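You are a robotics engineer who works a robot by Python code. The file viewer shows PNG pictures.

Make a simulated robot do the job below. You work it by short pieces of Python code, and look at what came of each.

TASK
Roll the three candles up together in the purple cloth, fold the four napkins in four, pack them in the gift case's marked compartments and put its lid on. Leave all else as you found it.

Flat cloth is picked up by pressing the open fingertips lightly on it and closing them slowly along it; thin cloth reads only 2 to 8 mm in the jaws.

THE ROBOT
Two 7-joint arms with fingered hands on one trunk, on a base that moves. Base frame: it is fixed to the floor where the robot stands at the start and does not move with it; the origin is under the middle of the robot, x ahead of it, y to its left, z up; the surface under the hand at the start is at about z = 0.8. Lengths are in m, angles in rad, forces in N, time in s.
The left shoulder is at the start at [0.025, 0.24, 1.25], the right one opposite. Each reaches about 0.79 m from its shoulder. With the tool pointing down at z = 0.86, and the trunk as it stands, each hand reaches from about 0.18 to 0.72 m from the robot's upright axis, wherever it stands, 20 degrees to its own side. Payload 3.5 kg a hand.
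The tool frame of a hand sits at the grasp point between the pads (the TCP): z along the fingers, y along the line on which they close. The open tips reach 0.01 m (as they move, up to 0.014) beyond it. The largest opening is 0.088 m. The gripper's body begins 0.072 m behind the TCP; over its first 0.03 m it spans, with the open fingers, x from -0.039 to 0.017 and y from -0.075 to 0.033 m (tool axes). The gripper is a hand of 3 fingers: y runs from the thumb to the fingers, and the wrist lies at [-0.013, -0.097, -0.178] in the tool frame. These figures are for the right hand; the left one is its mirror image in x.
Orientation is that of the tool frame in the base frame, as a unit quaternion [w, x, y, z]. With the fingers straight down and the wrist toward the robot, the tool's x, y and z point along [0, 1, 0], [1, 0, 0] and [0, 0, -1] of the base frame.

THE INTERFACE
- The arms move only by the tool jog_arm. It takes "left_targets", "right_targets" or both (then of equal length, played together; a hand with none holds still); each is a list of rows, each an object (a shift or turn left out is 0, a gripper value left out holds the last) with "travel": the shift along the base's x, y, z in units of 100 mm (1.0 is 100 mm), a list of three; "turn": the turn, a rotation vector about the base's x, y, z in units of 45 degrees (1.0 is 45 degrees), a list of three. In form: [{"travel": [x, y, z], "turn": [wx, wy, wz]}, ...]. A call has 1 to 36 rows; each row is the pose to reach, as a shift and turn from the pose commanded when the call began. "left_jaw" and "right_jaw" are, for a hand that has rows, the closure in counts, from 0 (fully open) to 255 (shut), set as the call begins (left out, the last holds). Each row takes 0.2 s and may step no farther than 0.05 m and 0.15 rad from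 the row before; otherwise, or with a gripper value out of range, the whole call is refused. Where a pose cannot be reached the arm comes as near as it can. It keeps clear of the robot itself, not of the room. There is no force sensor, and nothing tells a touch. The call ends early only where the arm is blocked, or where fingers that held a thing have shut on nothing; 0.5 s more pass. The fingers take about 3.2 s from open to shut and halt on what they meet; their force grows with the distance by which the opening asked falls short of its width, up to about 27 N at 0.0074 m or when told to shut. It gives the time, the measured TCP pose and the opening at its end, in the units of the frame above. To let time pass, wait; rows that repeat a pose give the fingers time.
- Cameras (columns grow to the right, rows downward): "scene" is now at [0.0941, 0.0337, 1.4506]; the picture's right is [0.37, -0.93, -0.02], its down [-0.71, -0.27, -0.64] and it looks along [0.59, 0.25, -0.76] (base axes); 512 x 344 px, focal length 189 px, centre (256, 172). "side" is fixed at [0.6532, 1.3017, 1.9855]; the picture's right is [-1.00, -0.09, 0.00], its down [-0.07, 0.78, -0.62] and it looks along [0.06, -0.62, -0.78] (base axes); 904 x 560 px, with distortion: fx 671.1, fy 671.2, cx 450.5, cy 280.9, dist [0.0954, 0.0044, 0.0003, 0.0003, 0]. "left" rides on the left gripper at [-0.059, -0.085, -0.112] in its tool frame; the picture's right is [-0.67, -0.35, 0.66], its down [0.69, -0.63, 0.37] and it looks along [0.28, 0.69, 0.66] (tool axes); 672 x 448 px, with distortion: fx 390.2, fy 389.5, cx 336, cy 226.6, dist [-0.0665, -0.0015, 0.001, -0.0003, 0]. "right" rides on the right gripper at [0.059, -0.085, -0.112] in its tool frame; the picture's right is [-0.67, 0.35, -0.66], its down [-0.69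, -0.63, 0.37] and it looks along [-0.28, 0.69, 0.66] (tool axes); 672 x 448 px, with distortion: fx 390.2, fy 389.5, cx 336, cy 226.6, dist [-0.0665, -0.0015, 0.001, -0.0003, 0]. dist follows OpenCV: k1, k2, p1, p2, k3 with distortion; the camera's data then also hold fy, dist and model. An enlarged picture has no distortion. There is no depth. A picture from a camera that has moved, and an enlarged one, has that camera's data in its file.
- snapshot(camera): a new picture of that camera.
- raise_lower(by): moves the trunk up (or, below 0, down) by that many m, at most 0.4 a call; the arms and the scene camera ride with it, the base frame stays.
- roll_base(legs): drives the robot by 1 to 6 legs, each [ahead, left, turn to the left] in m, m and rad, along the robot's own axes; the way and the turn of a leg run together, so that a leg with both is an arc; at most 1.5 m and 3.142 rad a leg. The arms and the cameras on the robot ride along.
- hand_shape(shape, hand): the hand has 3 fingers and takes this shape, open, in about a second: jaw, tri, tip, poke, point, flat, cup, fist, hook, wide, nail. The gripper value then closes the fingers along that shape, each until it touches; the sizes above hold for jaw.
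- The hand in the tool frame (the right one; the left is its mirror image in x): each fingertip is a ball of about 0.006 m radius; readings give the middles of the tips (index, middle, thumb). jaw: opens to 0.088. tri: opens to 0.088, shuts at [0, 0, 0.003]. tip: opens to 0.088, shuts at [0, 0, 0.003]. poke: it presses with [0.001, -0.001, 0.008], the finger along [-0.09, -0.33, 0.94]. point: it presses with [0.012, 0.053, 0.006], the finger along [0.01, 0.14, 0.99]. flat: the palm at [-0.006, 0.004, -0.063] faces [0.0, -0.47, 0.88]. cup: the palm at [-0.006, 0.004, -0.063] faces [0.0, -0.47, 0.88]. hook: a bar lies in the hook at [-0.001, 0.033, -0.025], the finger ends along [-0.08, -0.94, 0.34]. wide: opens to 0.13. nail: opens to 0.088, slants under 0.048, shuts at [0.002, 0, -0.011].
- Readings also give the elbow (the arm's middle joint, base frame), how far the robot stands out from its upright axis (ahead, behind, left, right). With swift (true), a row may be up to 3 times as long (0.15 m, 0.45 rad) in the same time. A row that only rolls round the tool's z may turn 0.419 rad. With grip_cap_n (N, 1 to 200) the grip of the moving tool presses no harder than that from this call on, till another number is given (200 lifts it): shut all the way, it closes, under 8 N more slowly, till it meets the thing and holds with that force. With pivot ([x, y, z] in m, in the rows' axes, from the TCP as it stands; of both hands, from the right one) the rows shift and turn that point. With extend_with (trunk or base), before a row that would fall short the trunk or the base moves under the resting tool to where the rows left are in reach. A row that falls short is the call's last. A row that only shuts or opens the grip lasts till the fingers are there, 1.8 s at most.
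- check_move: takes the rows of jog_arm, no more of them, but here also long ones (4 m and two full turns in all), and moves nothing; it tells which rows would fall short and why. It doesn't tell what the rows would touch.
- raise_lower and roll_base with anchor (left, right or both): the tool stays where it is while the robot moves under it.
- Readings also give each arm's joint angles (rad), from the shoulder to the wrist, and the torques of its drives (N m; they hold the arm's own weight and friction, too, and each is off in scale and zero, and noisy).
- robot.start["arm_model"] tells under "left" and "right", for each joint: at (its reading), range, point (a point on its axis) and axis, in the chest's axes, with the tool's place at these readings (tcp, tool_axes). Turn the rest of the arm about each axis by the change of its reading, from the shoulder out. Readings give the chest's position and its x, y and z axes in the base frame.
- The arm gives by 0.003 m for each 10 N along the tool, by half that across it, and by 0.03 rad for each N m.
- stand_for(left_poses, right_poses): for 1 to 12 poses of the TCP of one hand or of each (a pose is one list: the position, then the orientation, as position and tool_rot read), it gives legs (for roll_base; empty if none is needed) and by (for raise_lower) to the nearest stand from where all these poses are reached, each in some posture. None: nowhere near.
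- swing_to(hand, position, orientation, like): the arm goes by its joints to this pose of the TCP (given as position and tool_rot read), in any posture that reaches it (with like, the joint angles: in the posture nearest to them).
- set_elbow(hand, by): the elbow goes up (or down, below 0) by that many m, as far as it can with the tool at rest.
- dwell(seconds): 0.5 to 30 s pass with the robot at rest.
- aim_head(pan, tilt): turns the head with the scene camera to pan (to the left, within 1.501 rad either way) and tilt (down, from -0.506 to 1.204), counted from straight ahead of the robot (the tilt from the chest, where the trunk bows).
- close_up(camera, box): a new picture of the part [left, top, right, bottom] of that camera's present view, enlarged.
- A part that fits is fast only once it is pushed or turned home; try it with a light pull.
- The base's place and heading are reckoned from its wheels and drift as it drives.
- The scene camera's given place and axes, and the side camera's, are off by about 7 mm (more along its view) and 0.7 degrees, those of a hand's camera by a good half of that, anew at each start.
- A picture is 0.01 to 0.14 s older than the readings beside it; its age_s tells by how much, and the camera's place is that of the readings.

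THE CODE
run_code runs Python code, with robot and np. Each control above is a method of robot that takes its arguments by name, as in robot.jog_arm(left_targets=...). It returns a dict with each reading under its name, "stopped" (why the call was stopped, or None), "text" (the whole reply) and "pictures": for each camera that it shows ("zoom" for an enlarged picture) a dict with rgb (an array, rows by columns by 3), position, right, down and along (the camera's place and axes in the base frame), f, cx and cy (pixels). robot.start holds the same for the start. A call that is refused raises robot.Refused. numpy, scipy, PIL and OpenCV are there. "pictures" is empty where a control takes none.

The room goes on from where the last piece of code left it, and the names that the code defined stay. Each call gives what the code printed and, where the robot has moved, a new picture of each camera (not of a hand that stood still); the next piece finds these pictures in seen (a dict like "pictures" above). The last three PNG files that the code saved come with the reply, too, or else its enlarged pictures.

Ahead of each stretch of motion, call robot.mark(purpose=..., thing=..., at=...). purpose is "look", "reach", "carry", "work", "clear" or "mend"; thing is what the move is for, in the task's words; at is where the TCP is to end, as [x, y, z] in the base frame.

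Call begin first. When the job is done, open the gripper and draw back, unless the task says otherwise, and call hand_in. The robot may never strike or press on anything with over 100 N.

Request:
begin()

```text
The code runs in /workdir/runs/start0.
clock: 0.0
left_position: [0.4176, 0.3782, 0.9522]
left_tool_rot: [-0.001, 0.707, 0.707, -0.001]
left_grip_width: 0.0878
left_shape: jaw
left_fingertips: [[-0.0055, 0.0492, 0.0022], [0.0094, 0.0496, 0.003], [-0.0001, -0.0501, 0.0019]]
left_joint angles: [0.042, 1.018, -0.061, 2.066, 1.152, -1.414, 0.902]
left_joint torques: [3.56, 9.53, 7.24, 2.91, -0.12, 0.27, 0.02]
left_elbow: [0.055, 0.495, 1.09]
right_position: [0.4449, -0.0748, 1.0143]
right_tool_rot: [0.001, 0.707, 0.707, -0.001]
right_grip_width: 0.0875
right_shape: jaw
right_fingertips: [[0.0046, 0.049, 0.0011], [-0.0096, 0.0505, 0.0033], [-0.0003, -0.0506, 0.0012]]
right_joint angles: [0.476, -0.108, -0.3, 2.058, 0.663, -2.393, 1.232]
right_joint torques: [6.4, -2.98, -0.24, 3.11, -0.1, 0.14, 0.07]
right_elbow: [0.171, -0.186, 0.988]
trunk travel left (down, up): [-0.326, 0.129]
robot x, y, heading: [0.0018, -0.0013, 0.0]
stands out: [0.51, 0.23, 0.57, 0.3]
chest position: [-0.0143, 0.0018, 1.2506]
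chest axes: [[0.9989, -0.0001, -0.0471], [0.0, 1.0, -0.0014], [0.0471, 0.0014, 0.9989]]
head pan, tilt: [0.38, 0.826]
at 0 s; pictures: scene, right, left, side
```

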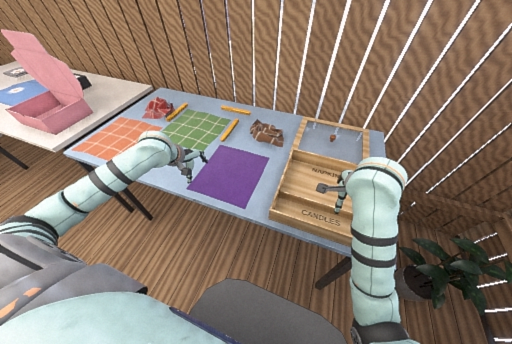

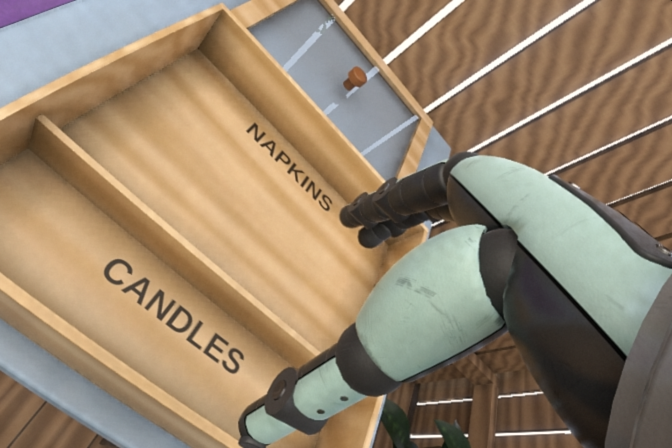

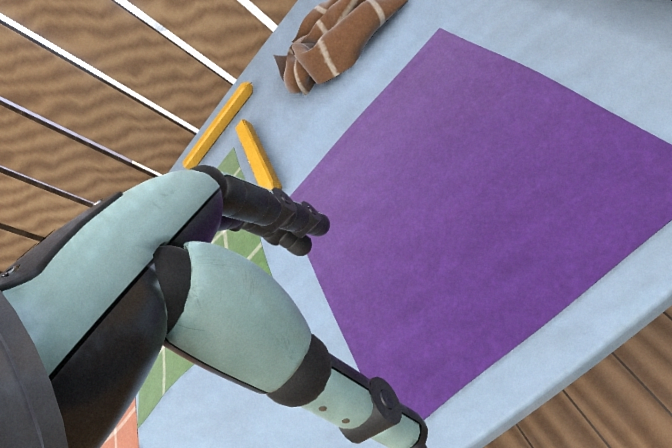

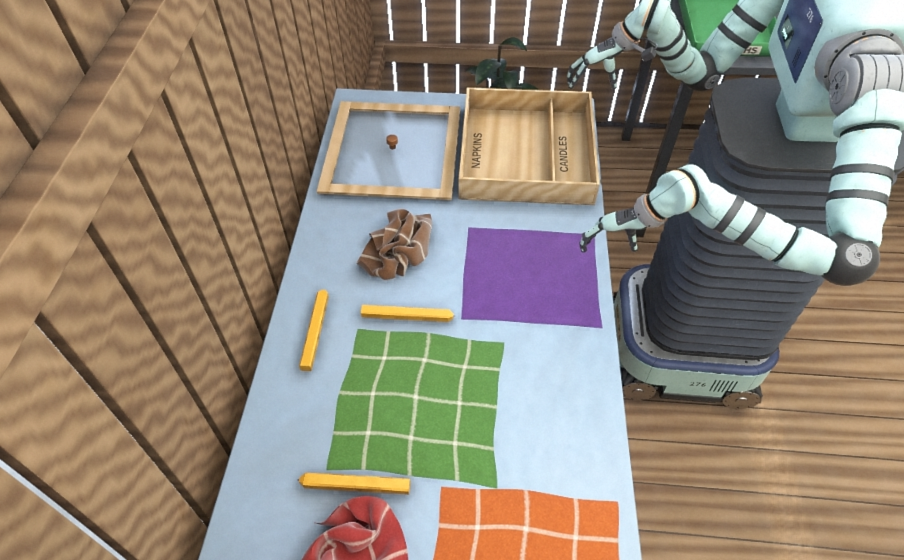

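```python
import numpy as np, cv2, json
from PIL import Image
st=robot.start
print(st.keys())
for k,v in st['pictures'].items():
    print(k,{a:(b if a!='rgb' else b.shape) for a,b in v.items()})
print(st['arm_model'])
print([m for m in dir(robot) if not m.startswith('_')])
r=robot.close_up(camera='side',box=[250,60,700,560])
print(r.keys(), {a:(b if a!='rgb' else b.shape) for a,b in r['pictures']['zoom'].items()})
r=robot.close_up(camera='scene',box=[50,70,310,220])
r=robot.close_up(camera='scene',box=[230,90,410,270])
```

```text
dict_keys(['stopped', 'text', 'clock', 'left_position', 'left_tool_rot', 'left_grip_width', 'left_shape', 'left_fingertips', 'left_joint angles', 'left_joint torques', 'left_elbow', 'right_position', 'right_tool_rot', 'right_grip_width', 'right_shape', 'right_fingertips', 'right_joint angles', 'right_joint torques', 'right_elbow', 'trunk travel left (down, up)', 'robot x, y, heading', 'stands out', 'chest position', 'chest axes', 'head pan, tilt', 'pictures', 'arm_model'])
scene {'position': array([0.0941, 0.0337, 1.4506]), 'right': array([ 0.3713, -0.9284, -0.0162]), 'down': array([-0.7138, -0.2742, -0.6445]), 'along': array([ 0.5939,  0.2508, -0.7645]), 'f': 188.9, 'cx': 256.0, 'cy': 172.0, 'age_s': 0.022, 'rgb': (344, 512, 3)}
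right {'position': array([ 0.3585, -0.016 ,  1.1275]), 'right': array([ 0.3498, -0.6689,  0.6558]), 'down': array([-0.6292, -0.6865, -0.3646]), 'along': array([ 0.6941, -0.2851, -0.661 ]), 'f': 390.2, 'cx': 336.0, 'cy': 226.6, 'fy': 389.5, 'dist': array([-0.0665, -0.0015,  0.001 , -0.0003,  0.    ]), 'model': 'radial', 'age_s': 0.052, 'rgb': (448, 672, 3)}
left {'position': array([0.3312, 0.3188, 1.0653]), 'right': array([-0.3487, -0.6704, -0.655 ]), 'down': array([-0.6307,  0.6848, -0.3651]), 'along': array([ 0.6932,  0.2858, -0.6616]), 'f': 390.2, 'cx': 336.0, 'cy': 226.6, 'fy': 389.5, 'dist': array([-0.0665, -0.0015,  0.001 , -0.0003,  0.    ]), 'model': 'radial', 'age_s': 0.048, 'rgb': (448, 672, 3)}
side {'position': array([0.6532, 1.3017, 1.9855]), 'right': array([-0.9956, -0.094 ,  0.    ]), 'down': array([-0.0735,  0.7787, -0.6231]), 'along': array([ 0.0586, -0.6204, -0.7821]), 'f': 671.1, 'cx': 450.5, 'cy': 280.9, 'fy': 671.2, 'dist': array([0.0954, 0.0044, 0.0003, 0.0003, 0.    ]), 'model': 'radial', 'age_s': 0.121, 'rgb': (560, 904, 3)}
{'left': {'at': [0.04119, 1.017, -0.06161, 2.06647, 1.15227, -1.41441, 0.90146], 'range': [[-1.15192, 2.96706], [-0.40143, 2.56563], [-2.56563, 2.56563], [0.03491, 2.51327], [-2.86234, 2.86234], [-2.86234, 2.86234], [-3.00197, 3.00197]], 'point': [[0.038, 0.1712, 0.0014], [0.0388, 0.2386, 0.0015], [0.0417, 0.3155, -0.0458], [0.0772, 0.4936, -0.1566], [0.1708, 0.474, -0.1482], [0.3386, 0.3877, -0.1018], [0.3738, 0.3878, -0.1441]], 'axis': [[0.0005, -0.9549, -0.2969], [0.9991, -0.0122, 0.0409], [-0.0318, -0.8511, 0.524], [-0.0332, -0.5231, -0.8517], [-0.8636, 0.444, -0.239], [-0.8417, -0.5376, -0.0503], [-0.6389, -0.002, 0.7693]], 'slides': [False, False, False, False, False, False, False], 'tcp': [0.4438, 0.3754, -0.2748], 'tool_axes':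 [[-0.0006, 1.0, 0.0022], [0.9989, 0.0005, 0.0473], [0.0473, 0.0022, -0.9989]]}, 'right': {'at': [0.47717, -0.10873, -0.30089, 2.05739, 0.6634, -2.39215, 1.2315], 'range': [[-1.15192, 2.96706], [-0.40143, 2.56563], [-2.56563, 2.56563], [0.03491, 2.51327], [-2.86234, 2.86234], [-2.86234, 2.86234], [-3.00197, 3.00197]], 'point': [[0.038, -0.1748, 0.0009], [0.0472, -0.2416, 0.0029], [0.0854, -0.2289, -0.078], [0.1974, -0.1872, -0.254], [0.265, -0.15, -0.197], [0.3629, -0.0907, -0.0399], [0.3981, -0.0906, -0.0822]], 'axis': [[-0.0004, -0.9558, 0.2941], [-0.8876, -0.1351, -0.4403], [0.4228, 0.1402, -0.8953], [0.4375, -0.8968, 0.0662], [0.5038, 0.3054, 0.808], [0.9477, -0.2883, 0.1371], [0.6394, 0.0012, -0.7689]], 'slides': [False, False, False, False, False, False, False], 'tcp': [0.4682, -0.0777, -0.2128], 'tool_axes': [[-0.0002, 1.0, 0.0015], [0.9989, 0.0001, 0.0479], [0.0479, 0.0015, -0.9989]]}}
['Refused', 'start']
dict_keys(['stopped', 'text', '1.14 times; it has an f, cx and cy of its own', 'pictures']) {'position': array([0.6532, 1.3017, 1.9855]), 'right': array([-0.9956, -0.094 ,  0.    ]), 'down': array([-0.0735,  0.7787, -0.6231]), 'along': array([ 0.0586, -0.6204, -0.7821]), 'f': 767.7, 'cx': 424.8, 'cy': 250.0, 'age_s': 0.121, 'rgb': (564, 904, 3)}
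at 0 s; pictures: 002_zoom.png, 003_zoom.png, 004_zoom.png
```

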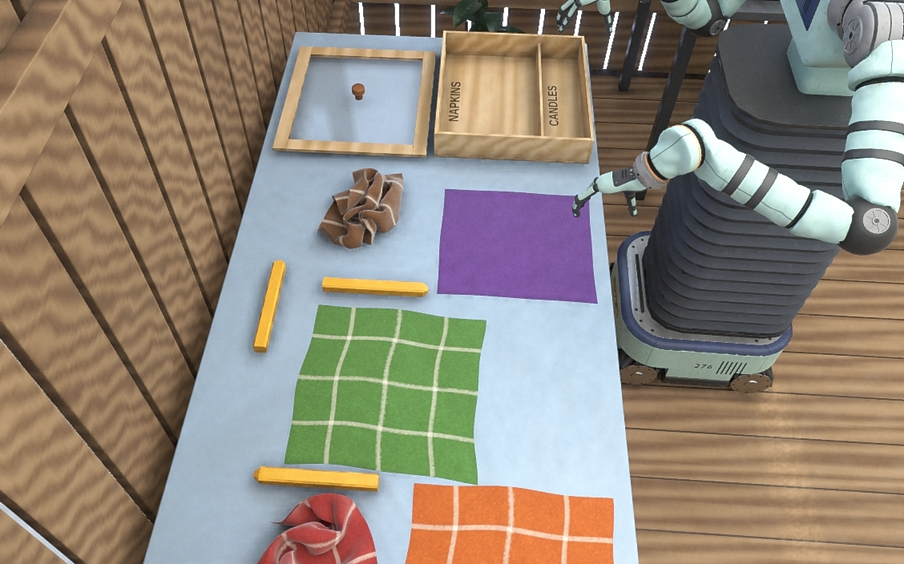

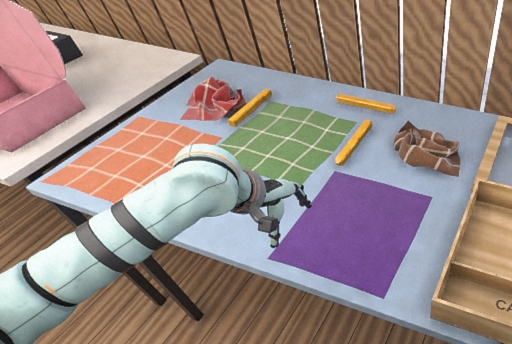

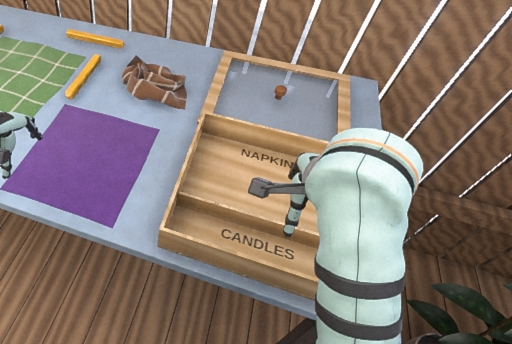

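```python
from scipy.spatial.transform import Rotation as Rot
def Kof(c):
    return np.array([[c['f'],0,c['cx']],[0,c.get('fy',c['f']),c['cy']],[0,0,1.]])
def Rof(c): return np.array([c['right'],c['down'],c['along']],float)
def proj(c,P):
    P=np.atleast_2d(np.array(P,float)); X=(P-np.array(c['position']))@Rof(c).T
    x=X[:,0]/X[:,2]; y=X[:,1]/X[:,2]
    if 'dist' in c and c['dist'] is not None:
        k1,k2,p1,p2,k3=c['dist']; r2=x*x+y*y; r2c=np.minimum(r2,2.5)
        rad=1+k1*r2c+k2*r2c*r2c+k3*r2c**3
        x,y=x*rad+2*p1*x*y+p2*(r2+2*x*x), y*rad+p1*(r2+2*y*y)+2*p2*x*y
    u=c['f']*x+c['cx']; v=c.get('fy',c['f'])*y+c['cy']
    u=np.where(X[:,2]>0,u,-1e4)
    return np.stack([u,v],1)
def ray(c,uv):
    uv=np.atleast_2d(np.array(uv,float))
    d=np.array(c['dist'],float) if 'dist' in c and c['dist'] is not None else np.zeros(5)
    n=cv2.undistortPoints(uv.reshape(-1,1,2),Kof(c),d).reshape(-1,2)
    D=np.c_[n,np.ones(len(n))]@Rof(c)
    return D/np.linalg.norm(D,axis=1)[:,None]
def back(c,uv,z=0.8):
    D=ray(c,uv); p=np.array(c['position'])
    t=(z-p[2])/D[:,2]
    return p+D*t[:,None]
def tri(cs,uvs):
    A=np.zeros((3,3)); b=np.zeros(3); L=[]
    for c,uv in zip(cs,uvs):
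        d=ray(c,uv)[0]; M=np.eye(3)-np.outer(d,d); p=np.array(c['position']); A+=M; b+=M@p; L.append((M,p))
    X=np.linalg.solve(A,b)
    return X,[float(np.linalg.norm(M@(X-p))) for M,p in L]
def ortho(c,x0,x1,y0,y1,z=0.8,res=0.001,grid=0.05,lab=True):
    # picture: up = +x, left = +y
    H=int(round((x1-x0)/res)); W=int(round((y1-y0)/res))
    xs=x1-(np.arange(H)+.5)*res; ys=y1-(np.arange(W)+.5)*res
    X,Y=np.meshgrid(xs,ys,indexing='ij')
    uv=proj(c,np.stack([X.ravel(),Y.ravel(),np.full(X.size,z)],1)).astype(np.float32)
    im=cv2.remap(np.ascontiguousarray(c['rgb']),uv[:,0].reshape(H,W),uv[:,1].reshape(H,W),cv2.INTER_CUBIC)
    if grid:
        im2=im.copy()
        for x in np.arange(np.ceil(x0/grid-1e-6)*grid,x1,grid):
            r=int((x1-x)/res); cv2.line(im2,(0,r),(W,r),(255,255,255),1)
        for y in np.arange(np.ceil(y0/grid-1e-6)*grid,y1,grid):
            q=int((y1-y)/res); cv2.line(im2,(q,0),(q,H),(255,255,255),1)
        im=cv2.addWeighted(im,0.75,im2,0.25,0)
        for x in np.arange(np.ceil(x0/grid-1e-6)*grid,x1,grid):
            r=int((x1-x)/res); cv2.putText(im,'%.2f'%x,(2,r-2),0,0.38,(0,0,0),2); cv2.putText(im,'%.2f'%x,(2,r-2),0,0.38,(255,255,0),1)
        for y in np.arange(np.ceil(y0/grid-1e-6)*grid,y1,grid):
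            q=int((y1-y)/res); cv2.putText(im,'%.2f'%y,(q-14,12),0,0.38,(0,0,0),2); cv2.putText(im,'%.2f'%y,(q-14,12),0,0.38,(255,255,0),1)
    return im
_n=[0]
def save(im,name=None):
    _n[0]+=1
    Image.fromarray(np.ascontiguousarray(im)).save(name or 'im%03d.png'%_n[0])
P0=st['pictures']
save(ortho(P0['side'],0.25,1.15,-0.3,1.3,res=0.00125,grid=0.1))
save(ortho(P0['scene'],0.25,1.15,-0.3,1.3,res=0.00125,grid=0.1))
# purple corners
for nm,uvs in [('farR',dict(side=(468,228),left=(440,28))),('farL',dict(side=(462,319))),('nearL',dict(side=(602,327)))]:
    for k,uv in uvs.items(): print(nm,k,back(P0[k],uv))
print(tri([P0['side'],P0['left']],[(468,228),(440,28)]))
```

```text
farR side [[0.71537765 0.19518011 0.8       ]]
farR left [[0.71007499 0.21439981 0.8       ]]
farL side [[0.70740441 0.46371908 0.8       ]]
nearL side [[0.40889596 0.45594363 0.8       ]]
(array([0.71286443, 0.20902924, 0.80438705]), [0.007413158609331081, 0.007413158609331203])
at 0 s; pictures: im001.png, im002.png
```

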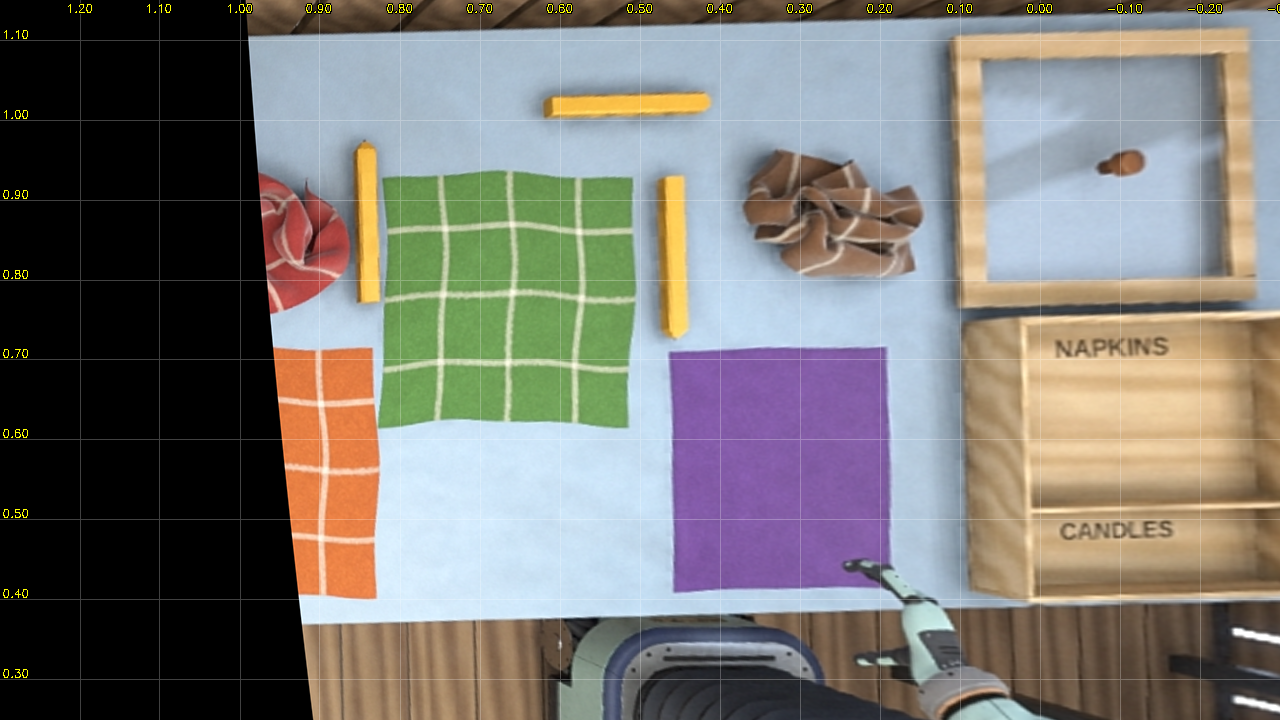

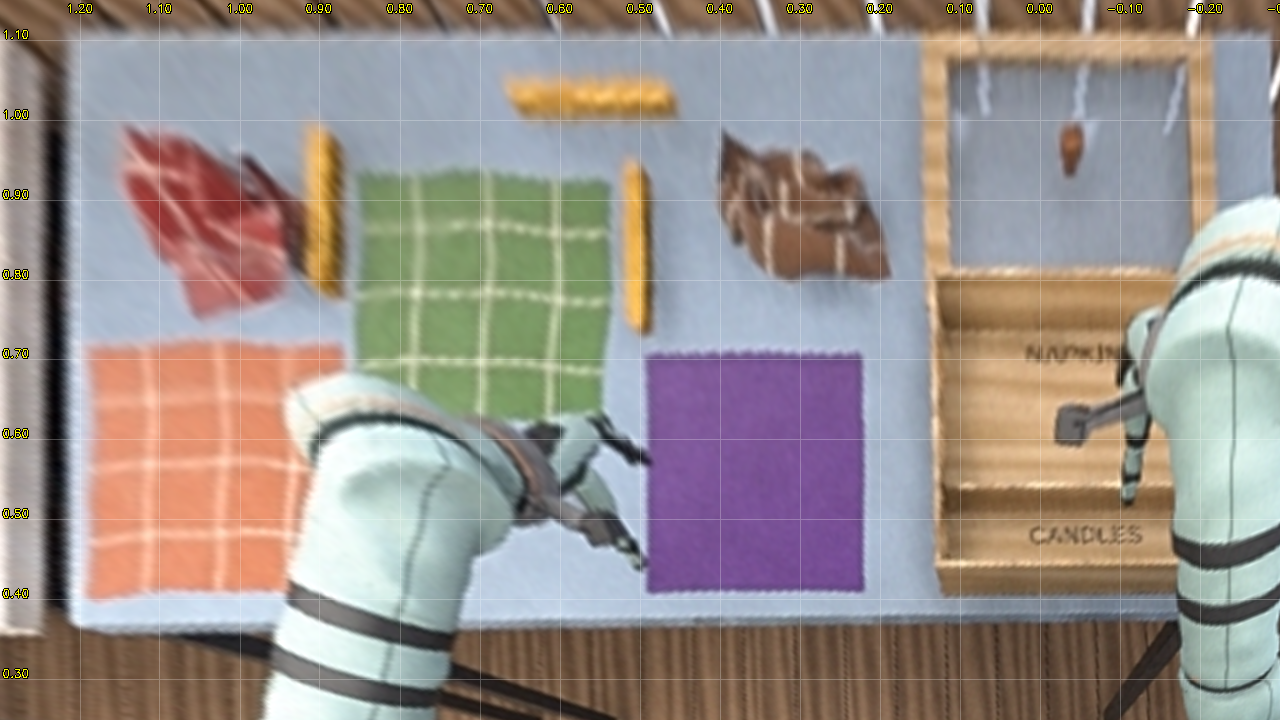

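```python
import time
def zoom(cam,box):
    r=robot.close_up(camera=cam,box=[float(b) for b in box]); return r['pictures']['zoom']
def q2R(q): return Rot.from_quat([q[1],q[2],q[3],q[0]]).as_matrix()
def tips(r,h):
    return np.array(r[h+'_position'])+np.array(r[h+'_fingertips'])@q2R(r[h+'_tool_rot']).T
def mark_pts(c,P,col=(255,0,0)):
    im=c['rgb'].copy()
    for u,v in proj(c,P):
        cv2.drawMarker(im,(int(round(u)),int(round(v))),col,cv2.MARKER_CROSS,12,1)
    return im
t=time.time()
zL=zoom('side',[540,190,700,290]); zR=zoom('side',[520,20,680,120]); zs=zoom('scene',[150,125,240,195])
print(time.time()-t)
save(mark_pts(zL,tips(st,'left'))); save(mark_pts(zR,tips(st,'right'))); save(mark_pts(zs,tips(st,'left')))
for z in (zL,zR,zs): print({a:(b if a!='rgb' else b.shape) for a,b in z.items()})
```

```text
1.9661884307861328
{'position': array([0.6532, 1.3017, 1.9855]), 'right': array([-0.9956, -0.094 ,  0.    ]), 'down': array([-0.0735,  0.7787, -0.6231]), 'along': array([ 0.0586, -0.6204, -0.7821]), 'f': 3801.0, 'cx': -497.8, 'cy': 512.9, 'age_s': 0.121, 'rgb': (564, 904, 3)}
{'position': array([0.6532, 1.3017, 1.9855]), 'right': array([-0.9956, -0.094 ,  0.    ]), 'down': array([-0.0735,  0.7787, -0.6231]), 'along': array([ 0.0586, -0.6204, -0.7821]), 'f': 3834.2, 'cx': -388.8, 'cy': 1468.6, 'age_s': 0.121, 'rgb': (564, 904, 3)}
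{'position': array([0.0941, 0.0337, 1.4506]), 'right': array([ 0.3713, -0.9284, -0.0162]), 'down': array([-0.7138, -0.2742, -0.6445]), 'along': array([ 0.5939,  0.2508, -0.7645]), 'f': 928.1, 'cx': 555.8, 'cy': 231.0, 'age_s': 0.022, 'rgb': (344, 512, 3)}
at 0 s; pictures: im003.png, im004.png, im005.png
```

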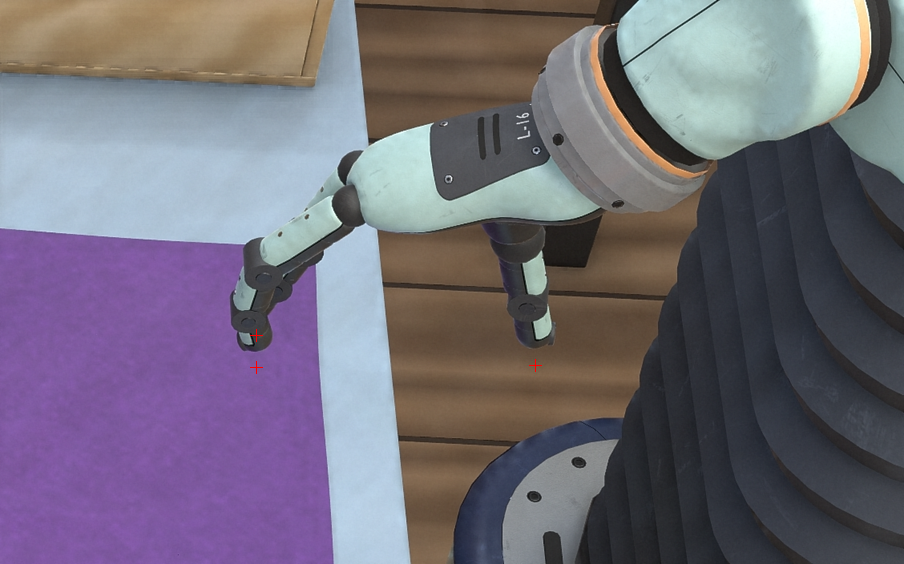

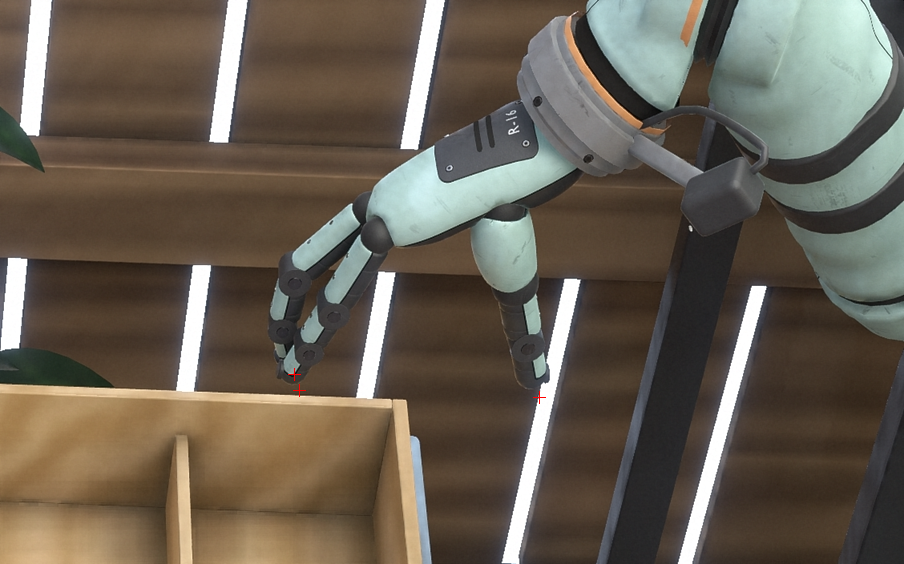

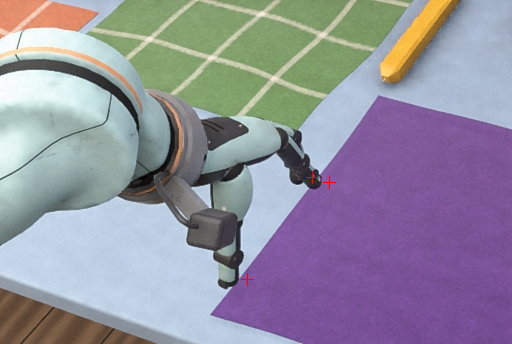

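```python
a1=zoom('side',[420,200,640,340]); a2=zoom('scene',[170,125,300,215]); a3=zoom('left',[200,0,672,448])
for z in (a1,a2,a3): print({a:(b if a!='rgb' else b.shape) for a,b in z.items()})
```

```text
{'position': array([0.6532, 1.3017, 1.9855]), 'right': array([-0.9956, -0.094 ,  0.    ]), 'down': array([-0.0735,  0.7787, -0.6231]), 'along': array([ 0.0586, -0.6204, -0.7821]), 'f': 2707.9, 'cx': 134.1, 'cy': 326.0, 'age_s': 0.121, 'rgb': (564, 904, 3)}
{'position': array([0.0941, 0.0337, 1.4506]), 'right': array([ 0.3713, -0.9284, -0.0162]), 'down': array([-0.7138, -0.2742, -0.6445]), 'along': array([ 0.5939,  0.2508, -0.7645]), 'f': 721.9, 'cx': 336.3, 'cy': 179.6, 'age_s': 0.022, 'rgb': (344, 512, 3)}
{'position': array([0.3312, 0.3188, 1.0653]), 'right': array([-0.3487, -0.6704, -0.655 ]), 'down': array([-0.6307,  0.6848, -0.3651]), 'along': array([ 0.6932,  0.2858, -0.6616]), 'f': 354.9, 'cx': 330.4, 'cy': 227.6, 'age_s': 0.048, 'rgb': (448, 672, 3)}
at 0 s; pictures: 008_zoom.png, 009_zoom.png, 010_zoom.png
```

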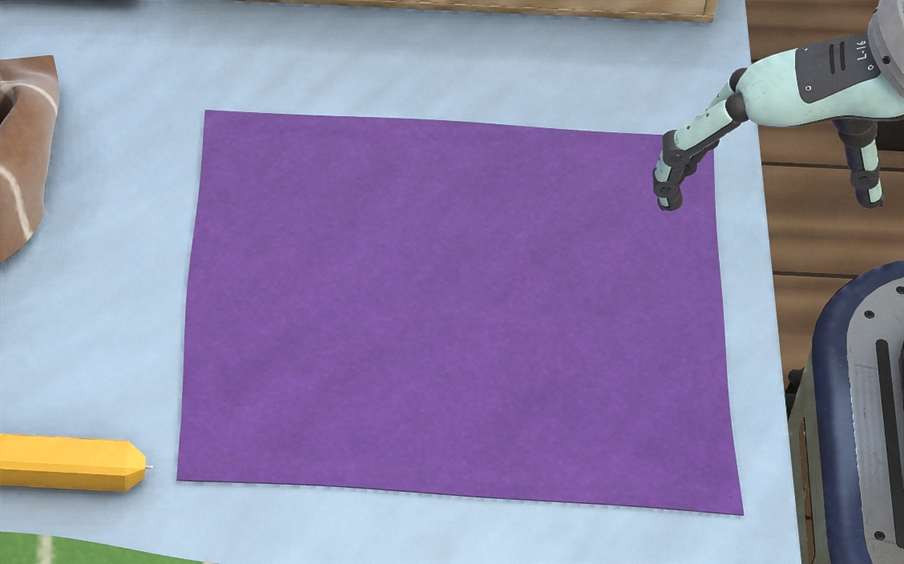

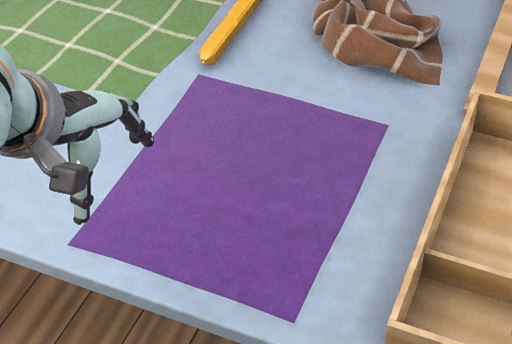

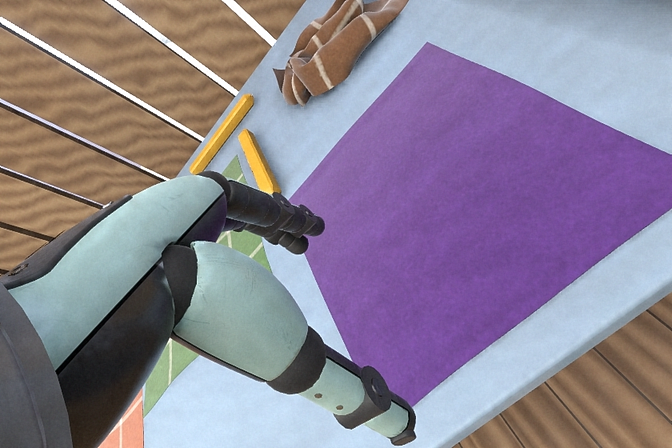

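```python
b1=zoom('side',[440,80,630,205]); b2=zoom('side',[300,85,490,205]); b3=zoom('scene',[255,135,385,255])
```

```text
at 0 s; pictures: 011_zoom.png, 012_zoom.png, 013_zoom.png
```

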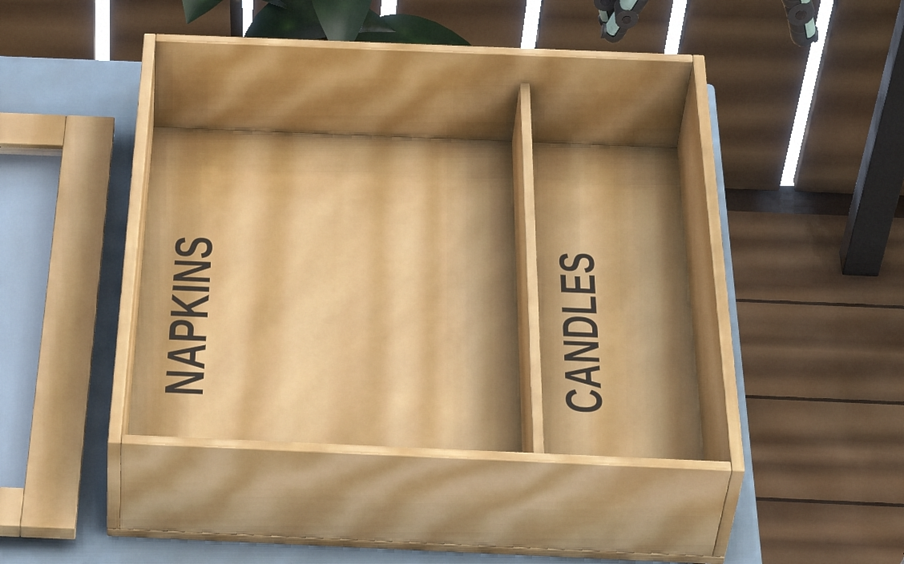

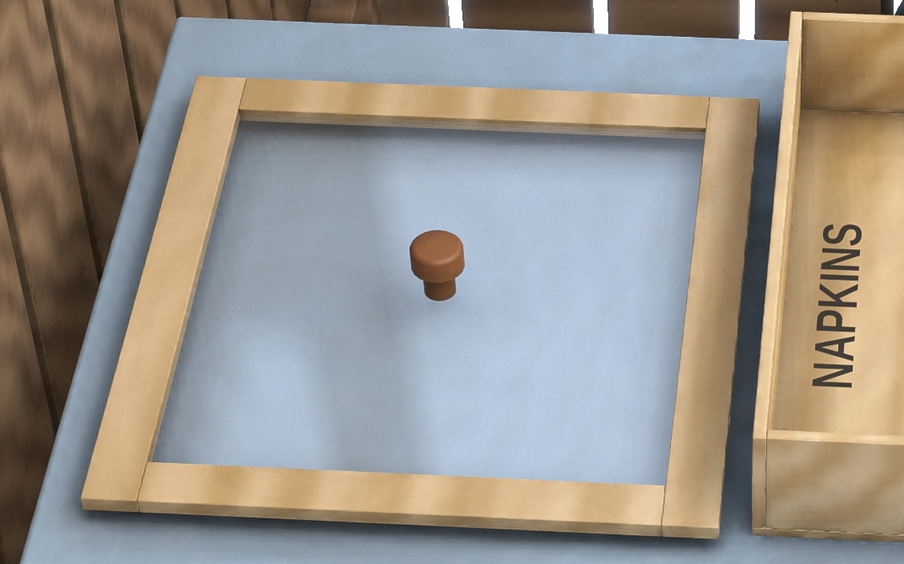

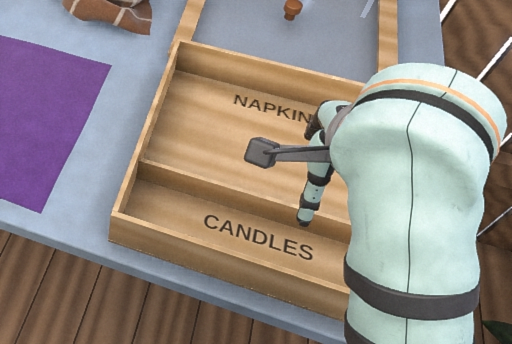

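```python
c1=zoom('side',[280,275,580,505]); c2=zoom('scene',[135,85,255,165]); c3=zoom('scene',[60,95,180,175])
```

```text
at 0 s; pictures: 014_zoom.png, 015_zoom.png, 016_zoom.png
```

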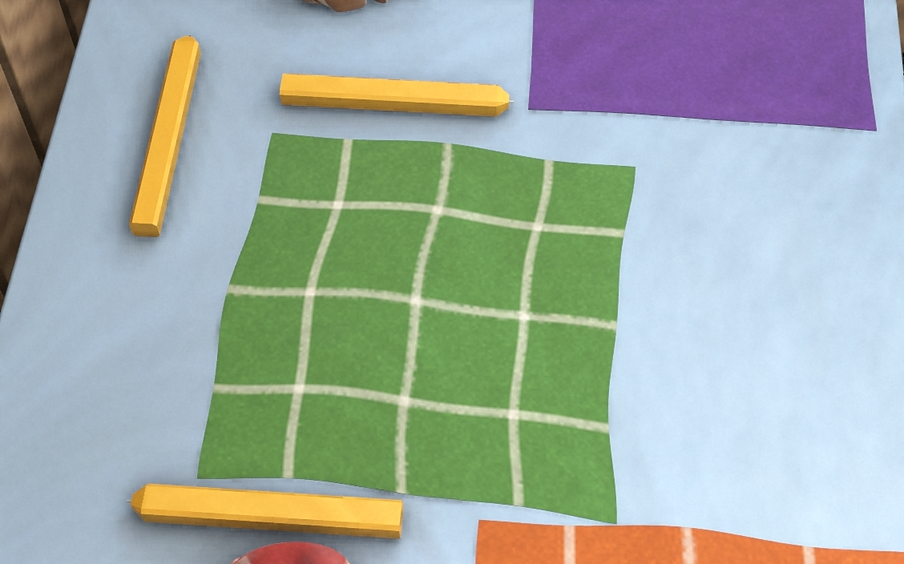

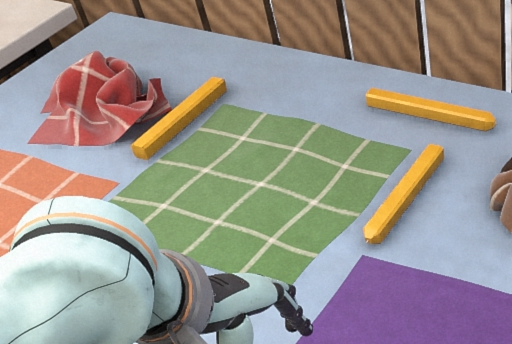

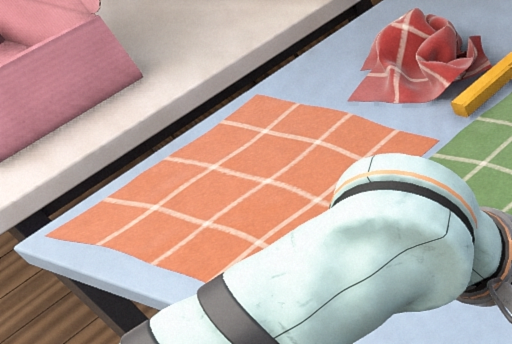

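```python
from scipy.optimize import least_squares
def corr(c,p):
    # p: rotation (camera frame) 3, translation (camera frame) 3
    R=Rof(c); d=dict(c)
    d['position']=np.array(c['position'])+np.array(p[3:6])@R
    R2=Rot.from_rotvec(p[:3]).as_matrix()@R
    d['right'],d['down'],d['along']=R2
    return d
TL=tips(st,'left'); TR=tips(st,'right')
known=[('side',zL,(535,331),TL[2]),('side',zL,(254,335),TL[1]),('side',zR,(532,376),TR[2]),('side',zR,(293,371),TR[0]),
 ('scene',zs,(228,281),TL[2]),('scene',zs,(313,181),TL[0]),('scene',b3,(304,219),TR[2]),
 ('left',P0['left'],(318,224),TL[0]),('left',P0['left'],(300,244),TL[1]),('left',a3,(403,432),TL[2]),
 ('right',P0['right'],(350,216),TR[0]),('right',P0['right'],(369,237),TR[1])]
flat={'pFR':[('side',a1,(205,110)),('scene',a2,(389,125)),('left',a3,(427,42))],
'pFL':[('side',a1,(177,480)),('scene',a2,(198,74))],'pNL':[('side',a1,(744,515)),('scene',a2,(68,245))],
'gFR':[('side',c1,(273,133)),('scene',c2,(411,150)),('left',a3,(237,154))],'gFL':[('side',c1,(197,477)),('scene',c2,(224,104))],
'oFR':[('side',c1,(479,520)),('scene',c2,(118,182))]}
for i,(s,t) in enumerate([((338,205),(344,166)),((310,292),(296,149)),((300,388),(243,138)),((437,210),(313,201)),((416,300),(260,184)),((404,400),(206,170)),((538,227),(272,240)),((524,316),(218,223)),((513,413),(164,205))]):
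    flat['g%d'%i]=[('side',c1,s),('scene',c2,t)]
free={'cFL':[('side',b1,(107,441)),('scene',b3,(177,41)),('right',P0['right'],(221,3))],'cNL':[('side',b1,(745,470)),('scene',b3,(111,212))],
 'cFR':[('side',b1,(144,34)),('right',P0['right'],(431,223))],
 'knob':[('side',b2,(437,246)),('scene',b3,(293,4)),('right',P0['right'],(357,75))]}
cams=['side','scene','left','right']
def unpack(x):
    C={k:x[6*i:6*i+6] for i,k in enumerate(cams)}; zt=x[24]; o=25; pts={}
    for k in flat: pts[k]=np.array([x[o],x[o+1],zt]); o+=2
    for k in free: pts[k]=x[o:o+3]; o+=3
    return C,zt,pts
def res(x,v=False):
    C,zt,pts=unpack(x); r=[]
    for k in cams:
        s=(0.012,0.007) if k in('side','scene') else (0.007,0.004)
        r+=list(C[k][:3]/s[0])+list(C[k][3:]/s[1]/np.array([1,1,1.5]))
    for cam,c,uv,P in known:
        d=np.linalg.norm(P-c['position']); sg=max(1.0,0.0012*c['f']/d)
        e=(proj(corr(c,C[cam]),P)[0]-uv); r+=list(e/sg)
        if v: print(cam,uv,e.round(1))
    for D in (flat,free):
        for k,obs in D.items():
            for cam,c,uv in obs:
                e=(proj(corr(c,C[cam]),pts[k])[0]-uv); r+=list(e/(1.0 if k!='knob' else 2.5))
                if v: print(k,cam,e.round(1))
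    return np.array(r)
x0=[0]*24+[0.8]
for k,obs in flat.items(): x0+=list(back(obs[0][1],obs[0][2])[0][:2])
for k,obs in free.items(): x0+=list(tri([o[1] for o in obs],[o[2] for o in obs])[0])
sol=least_squares(res,np.array(x0,float),loss='soft_l1'); res(sol.x,True)
CAL,zt,pts=unpack(sol.x)
np.set_printoptions(precision=4,suppress=True,linewidth=150)
print(CAL,zt); print(pts)
cov=np.linalg.inv(sol.jac.T@sol.jac); print(np.sqrt(np.diag(cov))[:27])
```

```text
side (535, 331) [-0.2  2.3]
side (254, 335) [3.1 2.8]
side (532, 376) [ 0.5 -1.7]
side (293, 371) [ 0.7 -1.9]
scene (228, 281) [ 1.2 -1.7]
scene (313, 181) [0.8 2.2]
scene (304, 219) [-0.1 -0.4]
left (318, 224) [1.3 1. ]
left (300, 244) [-0.1  2.3]
left (403, 432) [-2.7 -5.5]
right (350, 216) [1.2 0.2]
right (369, 237) [-0.2 -0.4]
pFR side [-0.2  0.9]
pFR scene [-0.2  0.1]
pFR left [ 1.3 -0.8]
pFL side [-0.   0.2]
pFL scene [0.3 0.4]
pNL side [-0.  -0.2]
pNL scene [-0.4 -0.2]
gFR side [-0.  -0.4]
gFR scene [0.2 0.1]
gFR left [-1.3  0.7]
gFL side [-0.1 -0.3]
gFL scene [-0.7 -0.3]
oFR side [0.  0.4]
oFR scene [0.9 0.7]
g0 side [0.1 0.1]
g0 scene [ 0.2 -0. ]
g1 side [ 0.  -0.2]
g1 scene [-0.3 -0.3]
g2 side [-0.2 -0.2]
g2 scene [-0.5  0.1]
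g3 side [-0.1  0.4]
g3 scene [0.5 0.7]
g4 side [0.2 0.3]
g4 scene [ 0.6 -0.2]
g5 side [ 0.  -0.2]
g5 scene [-0.2 -0.3]
g6 side [-0.2 -0.3]
g6 scene [-0.5  0. ]
g7 side [ 0.1 -0.4]
g7 scene [-0.5 -1.2]
g8 side [-0.2  0. ]
g8 scene [-0.1  0.5]
cFL side [0.3 0.4]
cFL scene [ 1.1 -3. ]
cFL right [0.  0.1]
cNL side [-0.4 -0.3]
cNL scene [-1.4  1. ]
cFR side [-0.  -0.3]
cFR right [-0.7  0. ]
knob side [0.3 1.1]
knob scene [ 1.2 -0. ]
knob right [ 3.7 -0.9]
{'side': array([-0.0008, -0.0013, -0.0062, -0.004 ,  0.0104, -0.0068]), 'scene': array([-0.0048, -0.0094,  0.0107,  0.0053,  0.0006, -0.0011]), 'left': array([-0.0072, -0.0012,  0.0008, -0.0002, -0.0044,  0.0018]), 'right': array([-0.0013,  0.0014, -0.0025,  0.0019, -0.0013,  0.0055])} 0.8021058142322243
{'pFR': array([0.7152, 0.208 , 0.8021]), 'pFL': array([0.7106, 0.478 , 0.8021]), 'pNL': array([0.4102, 0.4744, 0.8021]), 'gFR': array([0.9277, 0.5214, 0.8021]), 'gFL': array([0.9302, 0.833 , 0.8021]), 'oFR': array([0.7177, 0.848 , 0.8021]), 'g0': array([0.8609, 0.5891, 0.8021]), 'g1': array([0.8712, 0.6718, 0.8021]), 'g2': array([0.8656, 0.7552, 0.8021]), 'g3': array([0.7783, 0.587 , 0.8021]), 'g4': array([0.7853, 0.672 , 0.8021]), 'g5': array([0.7843, 0.7582, 0.8021]), 'g6': array([0.6935, 0.5954, 0.8021]), 'g7': array([0.6982, 0.6781, 0.8021]), 'g8': array([0.7002, 0.7618, 0.8021]), 'cFL': array([0.7462, 0.112 , 0.8699]), 'cNL': array([0.4109, 0.1089, 0.8734]), 'cFR': array([ 0.7523, -0.2356,  0.8784]), 'knob': array([ 0.9328, -0.0502,  0.8463])}
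[0.004  0.0038 0.0029 0.0057 0.006  0.0061 0.0026 0.0038 0.0026 0.0028 0.002  0.002  0.0059 0.0049 0.0054 0.0012 0.0017 0.003  0.006  0.0049 0.0059
 0.0014 0.0014 0.0049 0.0015 0.0016 0.0014]
at 0 s; pictures: none, as the robot has not moved
```

```python
def cz(cam,box): return corr(zoom(cam,box),CAL[cam])
def cs(cam): 
    return corr(robot.snapshot(camera=cam)['pictures'][cam],CAL[cam])
def addgrid(im,x0,x1,y0,y1,res,grid):
    H,W=im.shape[:2]; im2=im.copy()
    xs=np.arange(np.ceil(x0/grid-1e-6)*grid,x1,grid); ys=np.arange(np.ceil(y0/grid-1e-6)*grid,y1,grid)
    for x in xs: r=int((x1-x)/res); cv2.line(im2,(0,r),(W,r),(255,255,255),1)
    for y in ys: q=int((y1-y)/res); cv2.line(im2,(q,0),(q,H),(255,255,255),1)
    im=cv2.addWeighted(im,0.75,im2,0.25,0)
    for x in xs:
        r=int((x1-x)/res); cv2.putText(im,'%.2f'%x,(2,r-2),0,0.38,(0,0,0),2); cv2.putText(im,'%.2f'%x,(2,r-2),0,0.38,(255,255,0),1)
    for y in ys:
        q=int((y1-y)/res); cv2.putText(im,'%.2f'%y,(q-14,12),0,0.38,(0,0,0),2); cv2.putText(im,'%.2f'%y,(q-14,12),0,0.38,(255,255,0),1)
    return im
SZ={'side':(904,560),'scene':(512,344),'left':(672,448),'right':(672,448)}
def view(cam,x0,x1,y0,y1,z=0.802,res=None,grid=0.05,n=(1,1),fix=None):
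    base=cs(cam); W,H=SZ[cam]
    if fix: base=fix(base)
    if res is None: res=max((x1-x0)/850,(y1-y0)/1250)
    Ht=int(round((x1-x0)/res)); Wt=int(round((y1-y0)/res)); out=np.zeros((Ht,Wt,3),np.uint8)
    rs=np.linspace(0,Ht,n[0]+1).astype(int); qs=np.linspace(0,Wt,n[1]+1).astype(int)
    for i in range(n[0]):
        for j in range(n[1]):
            xa,xb=x1-rs[i+1]*res,x1-rs[i]*res; ya,yb=y1-qs[j+1]*res,y1-qs[j]*res
            uv=proj(base,[[x,y,z] for x in (xa,xb) for y in (ya,yb)])
            l,t=np.maximum(uv.min(0)-4,0); r,b=np.minimum(uv.max(0)+4,[W,H])
            if r-l<8 or b-t<8: continue
            c=cz(cam,[l,t,r,b])
            if fix: c=fix(c)
            out[rs[i]:rs[i+1],qs[j]:qs[j+1]]=ortho(c,xa,xb,ya,yb,z,res,grid=0)
    view.raw=out; view.geo=(x1,y1,res)
    return addgrid(out,x0,x1,y0,y1,res,grid) if grid else out
save(view('side',0.35,1.15,-0.3,1.0,n=(2,3),grid=0.1))
save(view('scene',0.35,1.15,0.1,1.3,n=(2,3),grid=0.1))
```

```text
at 0 s; pictures: im006.png, im007.png
```

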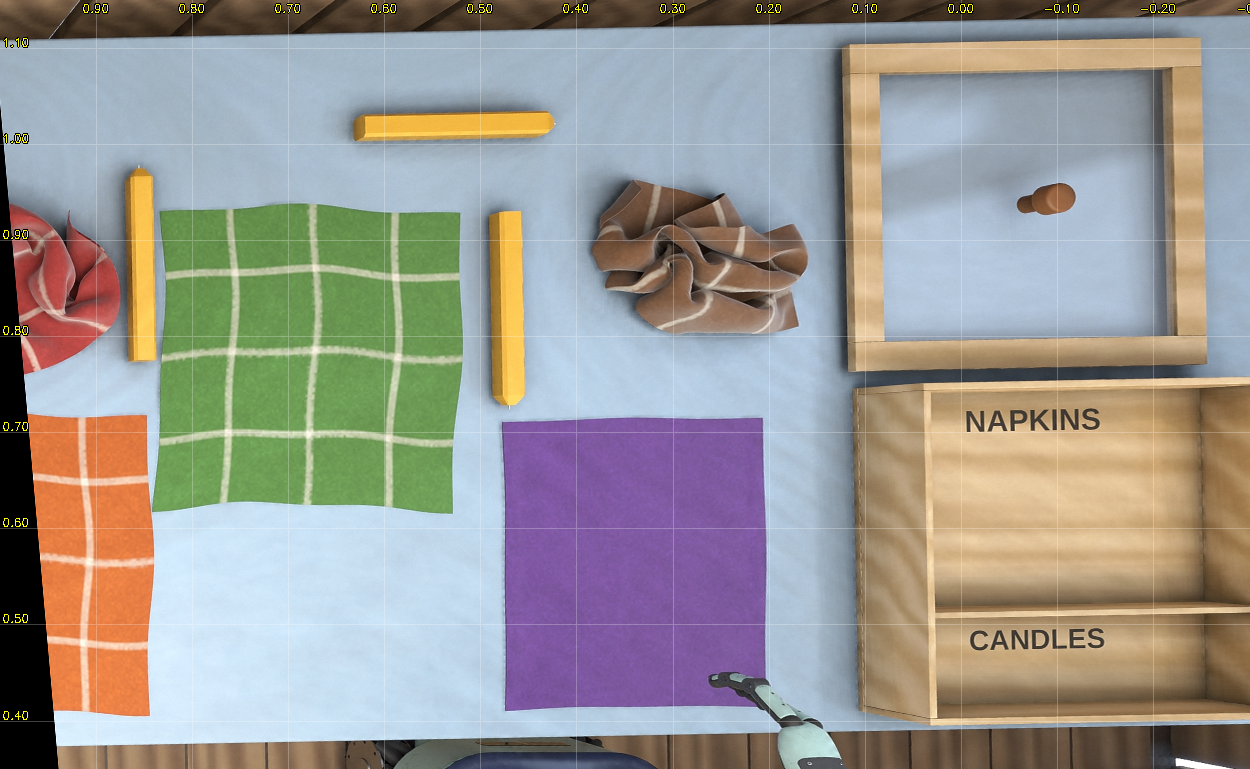

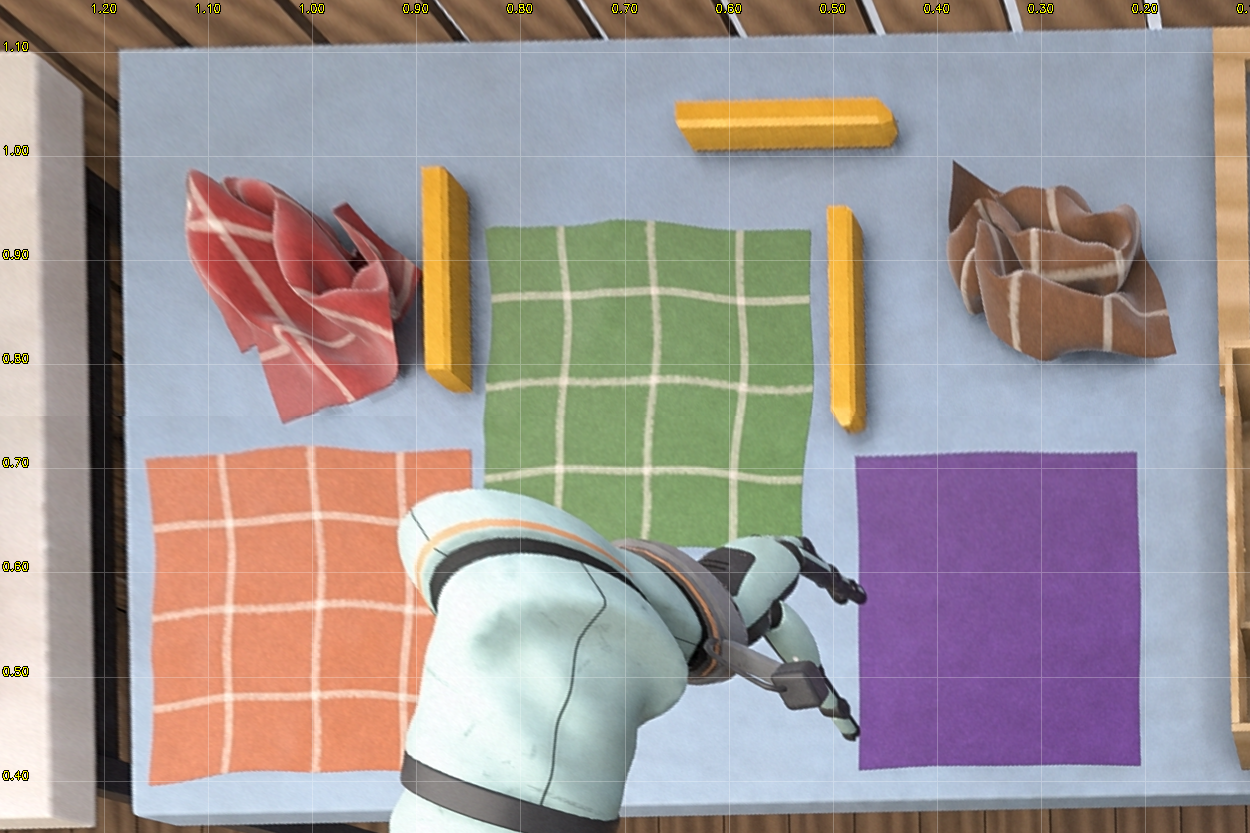

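```python
z1=cz('side',[560,0,904,420])
QD=[0,0.70711,0.70711,0]
def quat(R):
    q=Rot.from_matrix(R).as_quat(); return [q[3],q[0],q[1],q[2]]
RD=q2R(QD)
def Rt(yaw=0,pitch=0,roll=0):
    # yaw about base z (deg); pitch>0 : fingers point forward (wrist lower/back); roll about base x before yaw
    return Rot.from_euler('z',yaw,degrees=True).as_matrix()@Rot.from_euler('x',roll,degrees=True).as_matrix()@Rot.from_euler('y',-pitch,degrees=True).as_matrix()@RD
def pose(p,R): return list(map(float,p))+list(map(float,quat(R)))
for nm,h,p,R in [('c2','left',[1.02,0.53,0.81],Rt()),('c2 p30','left',[1.02,0.53,0.81],Rt(0,30)),('c1','left',[0.83,0.48,0.81],Rt(-90)),('c1','right',[0.83,0.48,0.81],Rt(90)),('knob','right',[0.93,-0.05,0.84],Rt()),('c3','left',[0.87,0.86,0.81],Rt(90))]:
    try:
        r=robot.stand_for(**{h+'_poses':[pose(p,R)]}); print(nm,h,r['text'])
    except Exception as e: print(nm,e)
```

```text
c2 left legs: [[0.3, 0.3, 0.0], [0.0, 0.0, -0.262]]
by: -0.2
c2 p30 left legs: [[0.3, 0.3, 0.0]]
by: -0.2
c1 left legs: [[0.3, 0.3, 0.0]]
by: -0.2
c1 right legs: [[0.3, 0.45, 0.0]]
by: -0.2
knob right legs: [[0.225, 0.0, 0.0], [0.0, 0.0, 0.262]]
by: -0.2
c3 left legs: [[0.3, 0.45, 0.0]]
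by: -0.2
at 0 s; pictures: scene, side, 031_zoom.png
```

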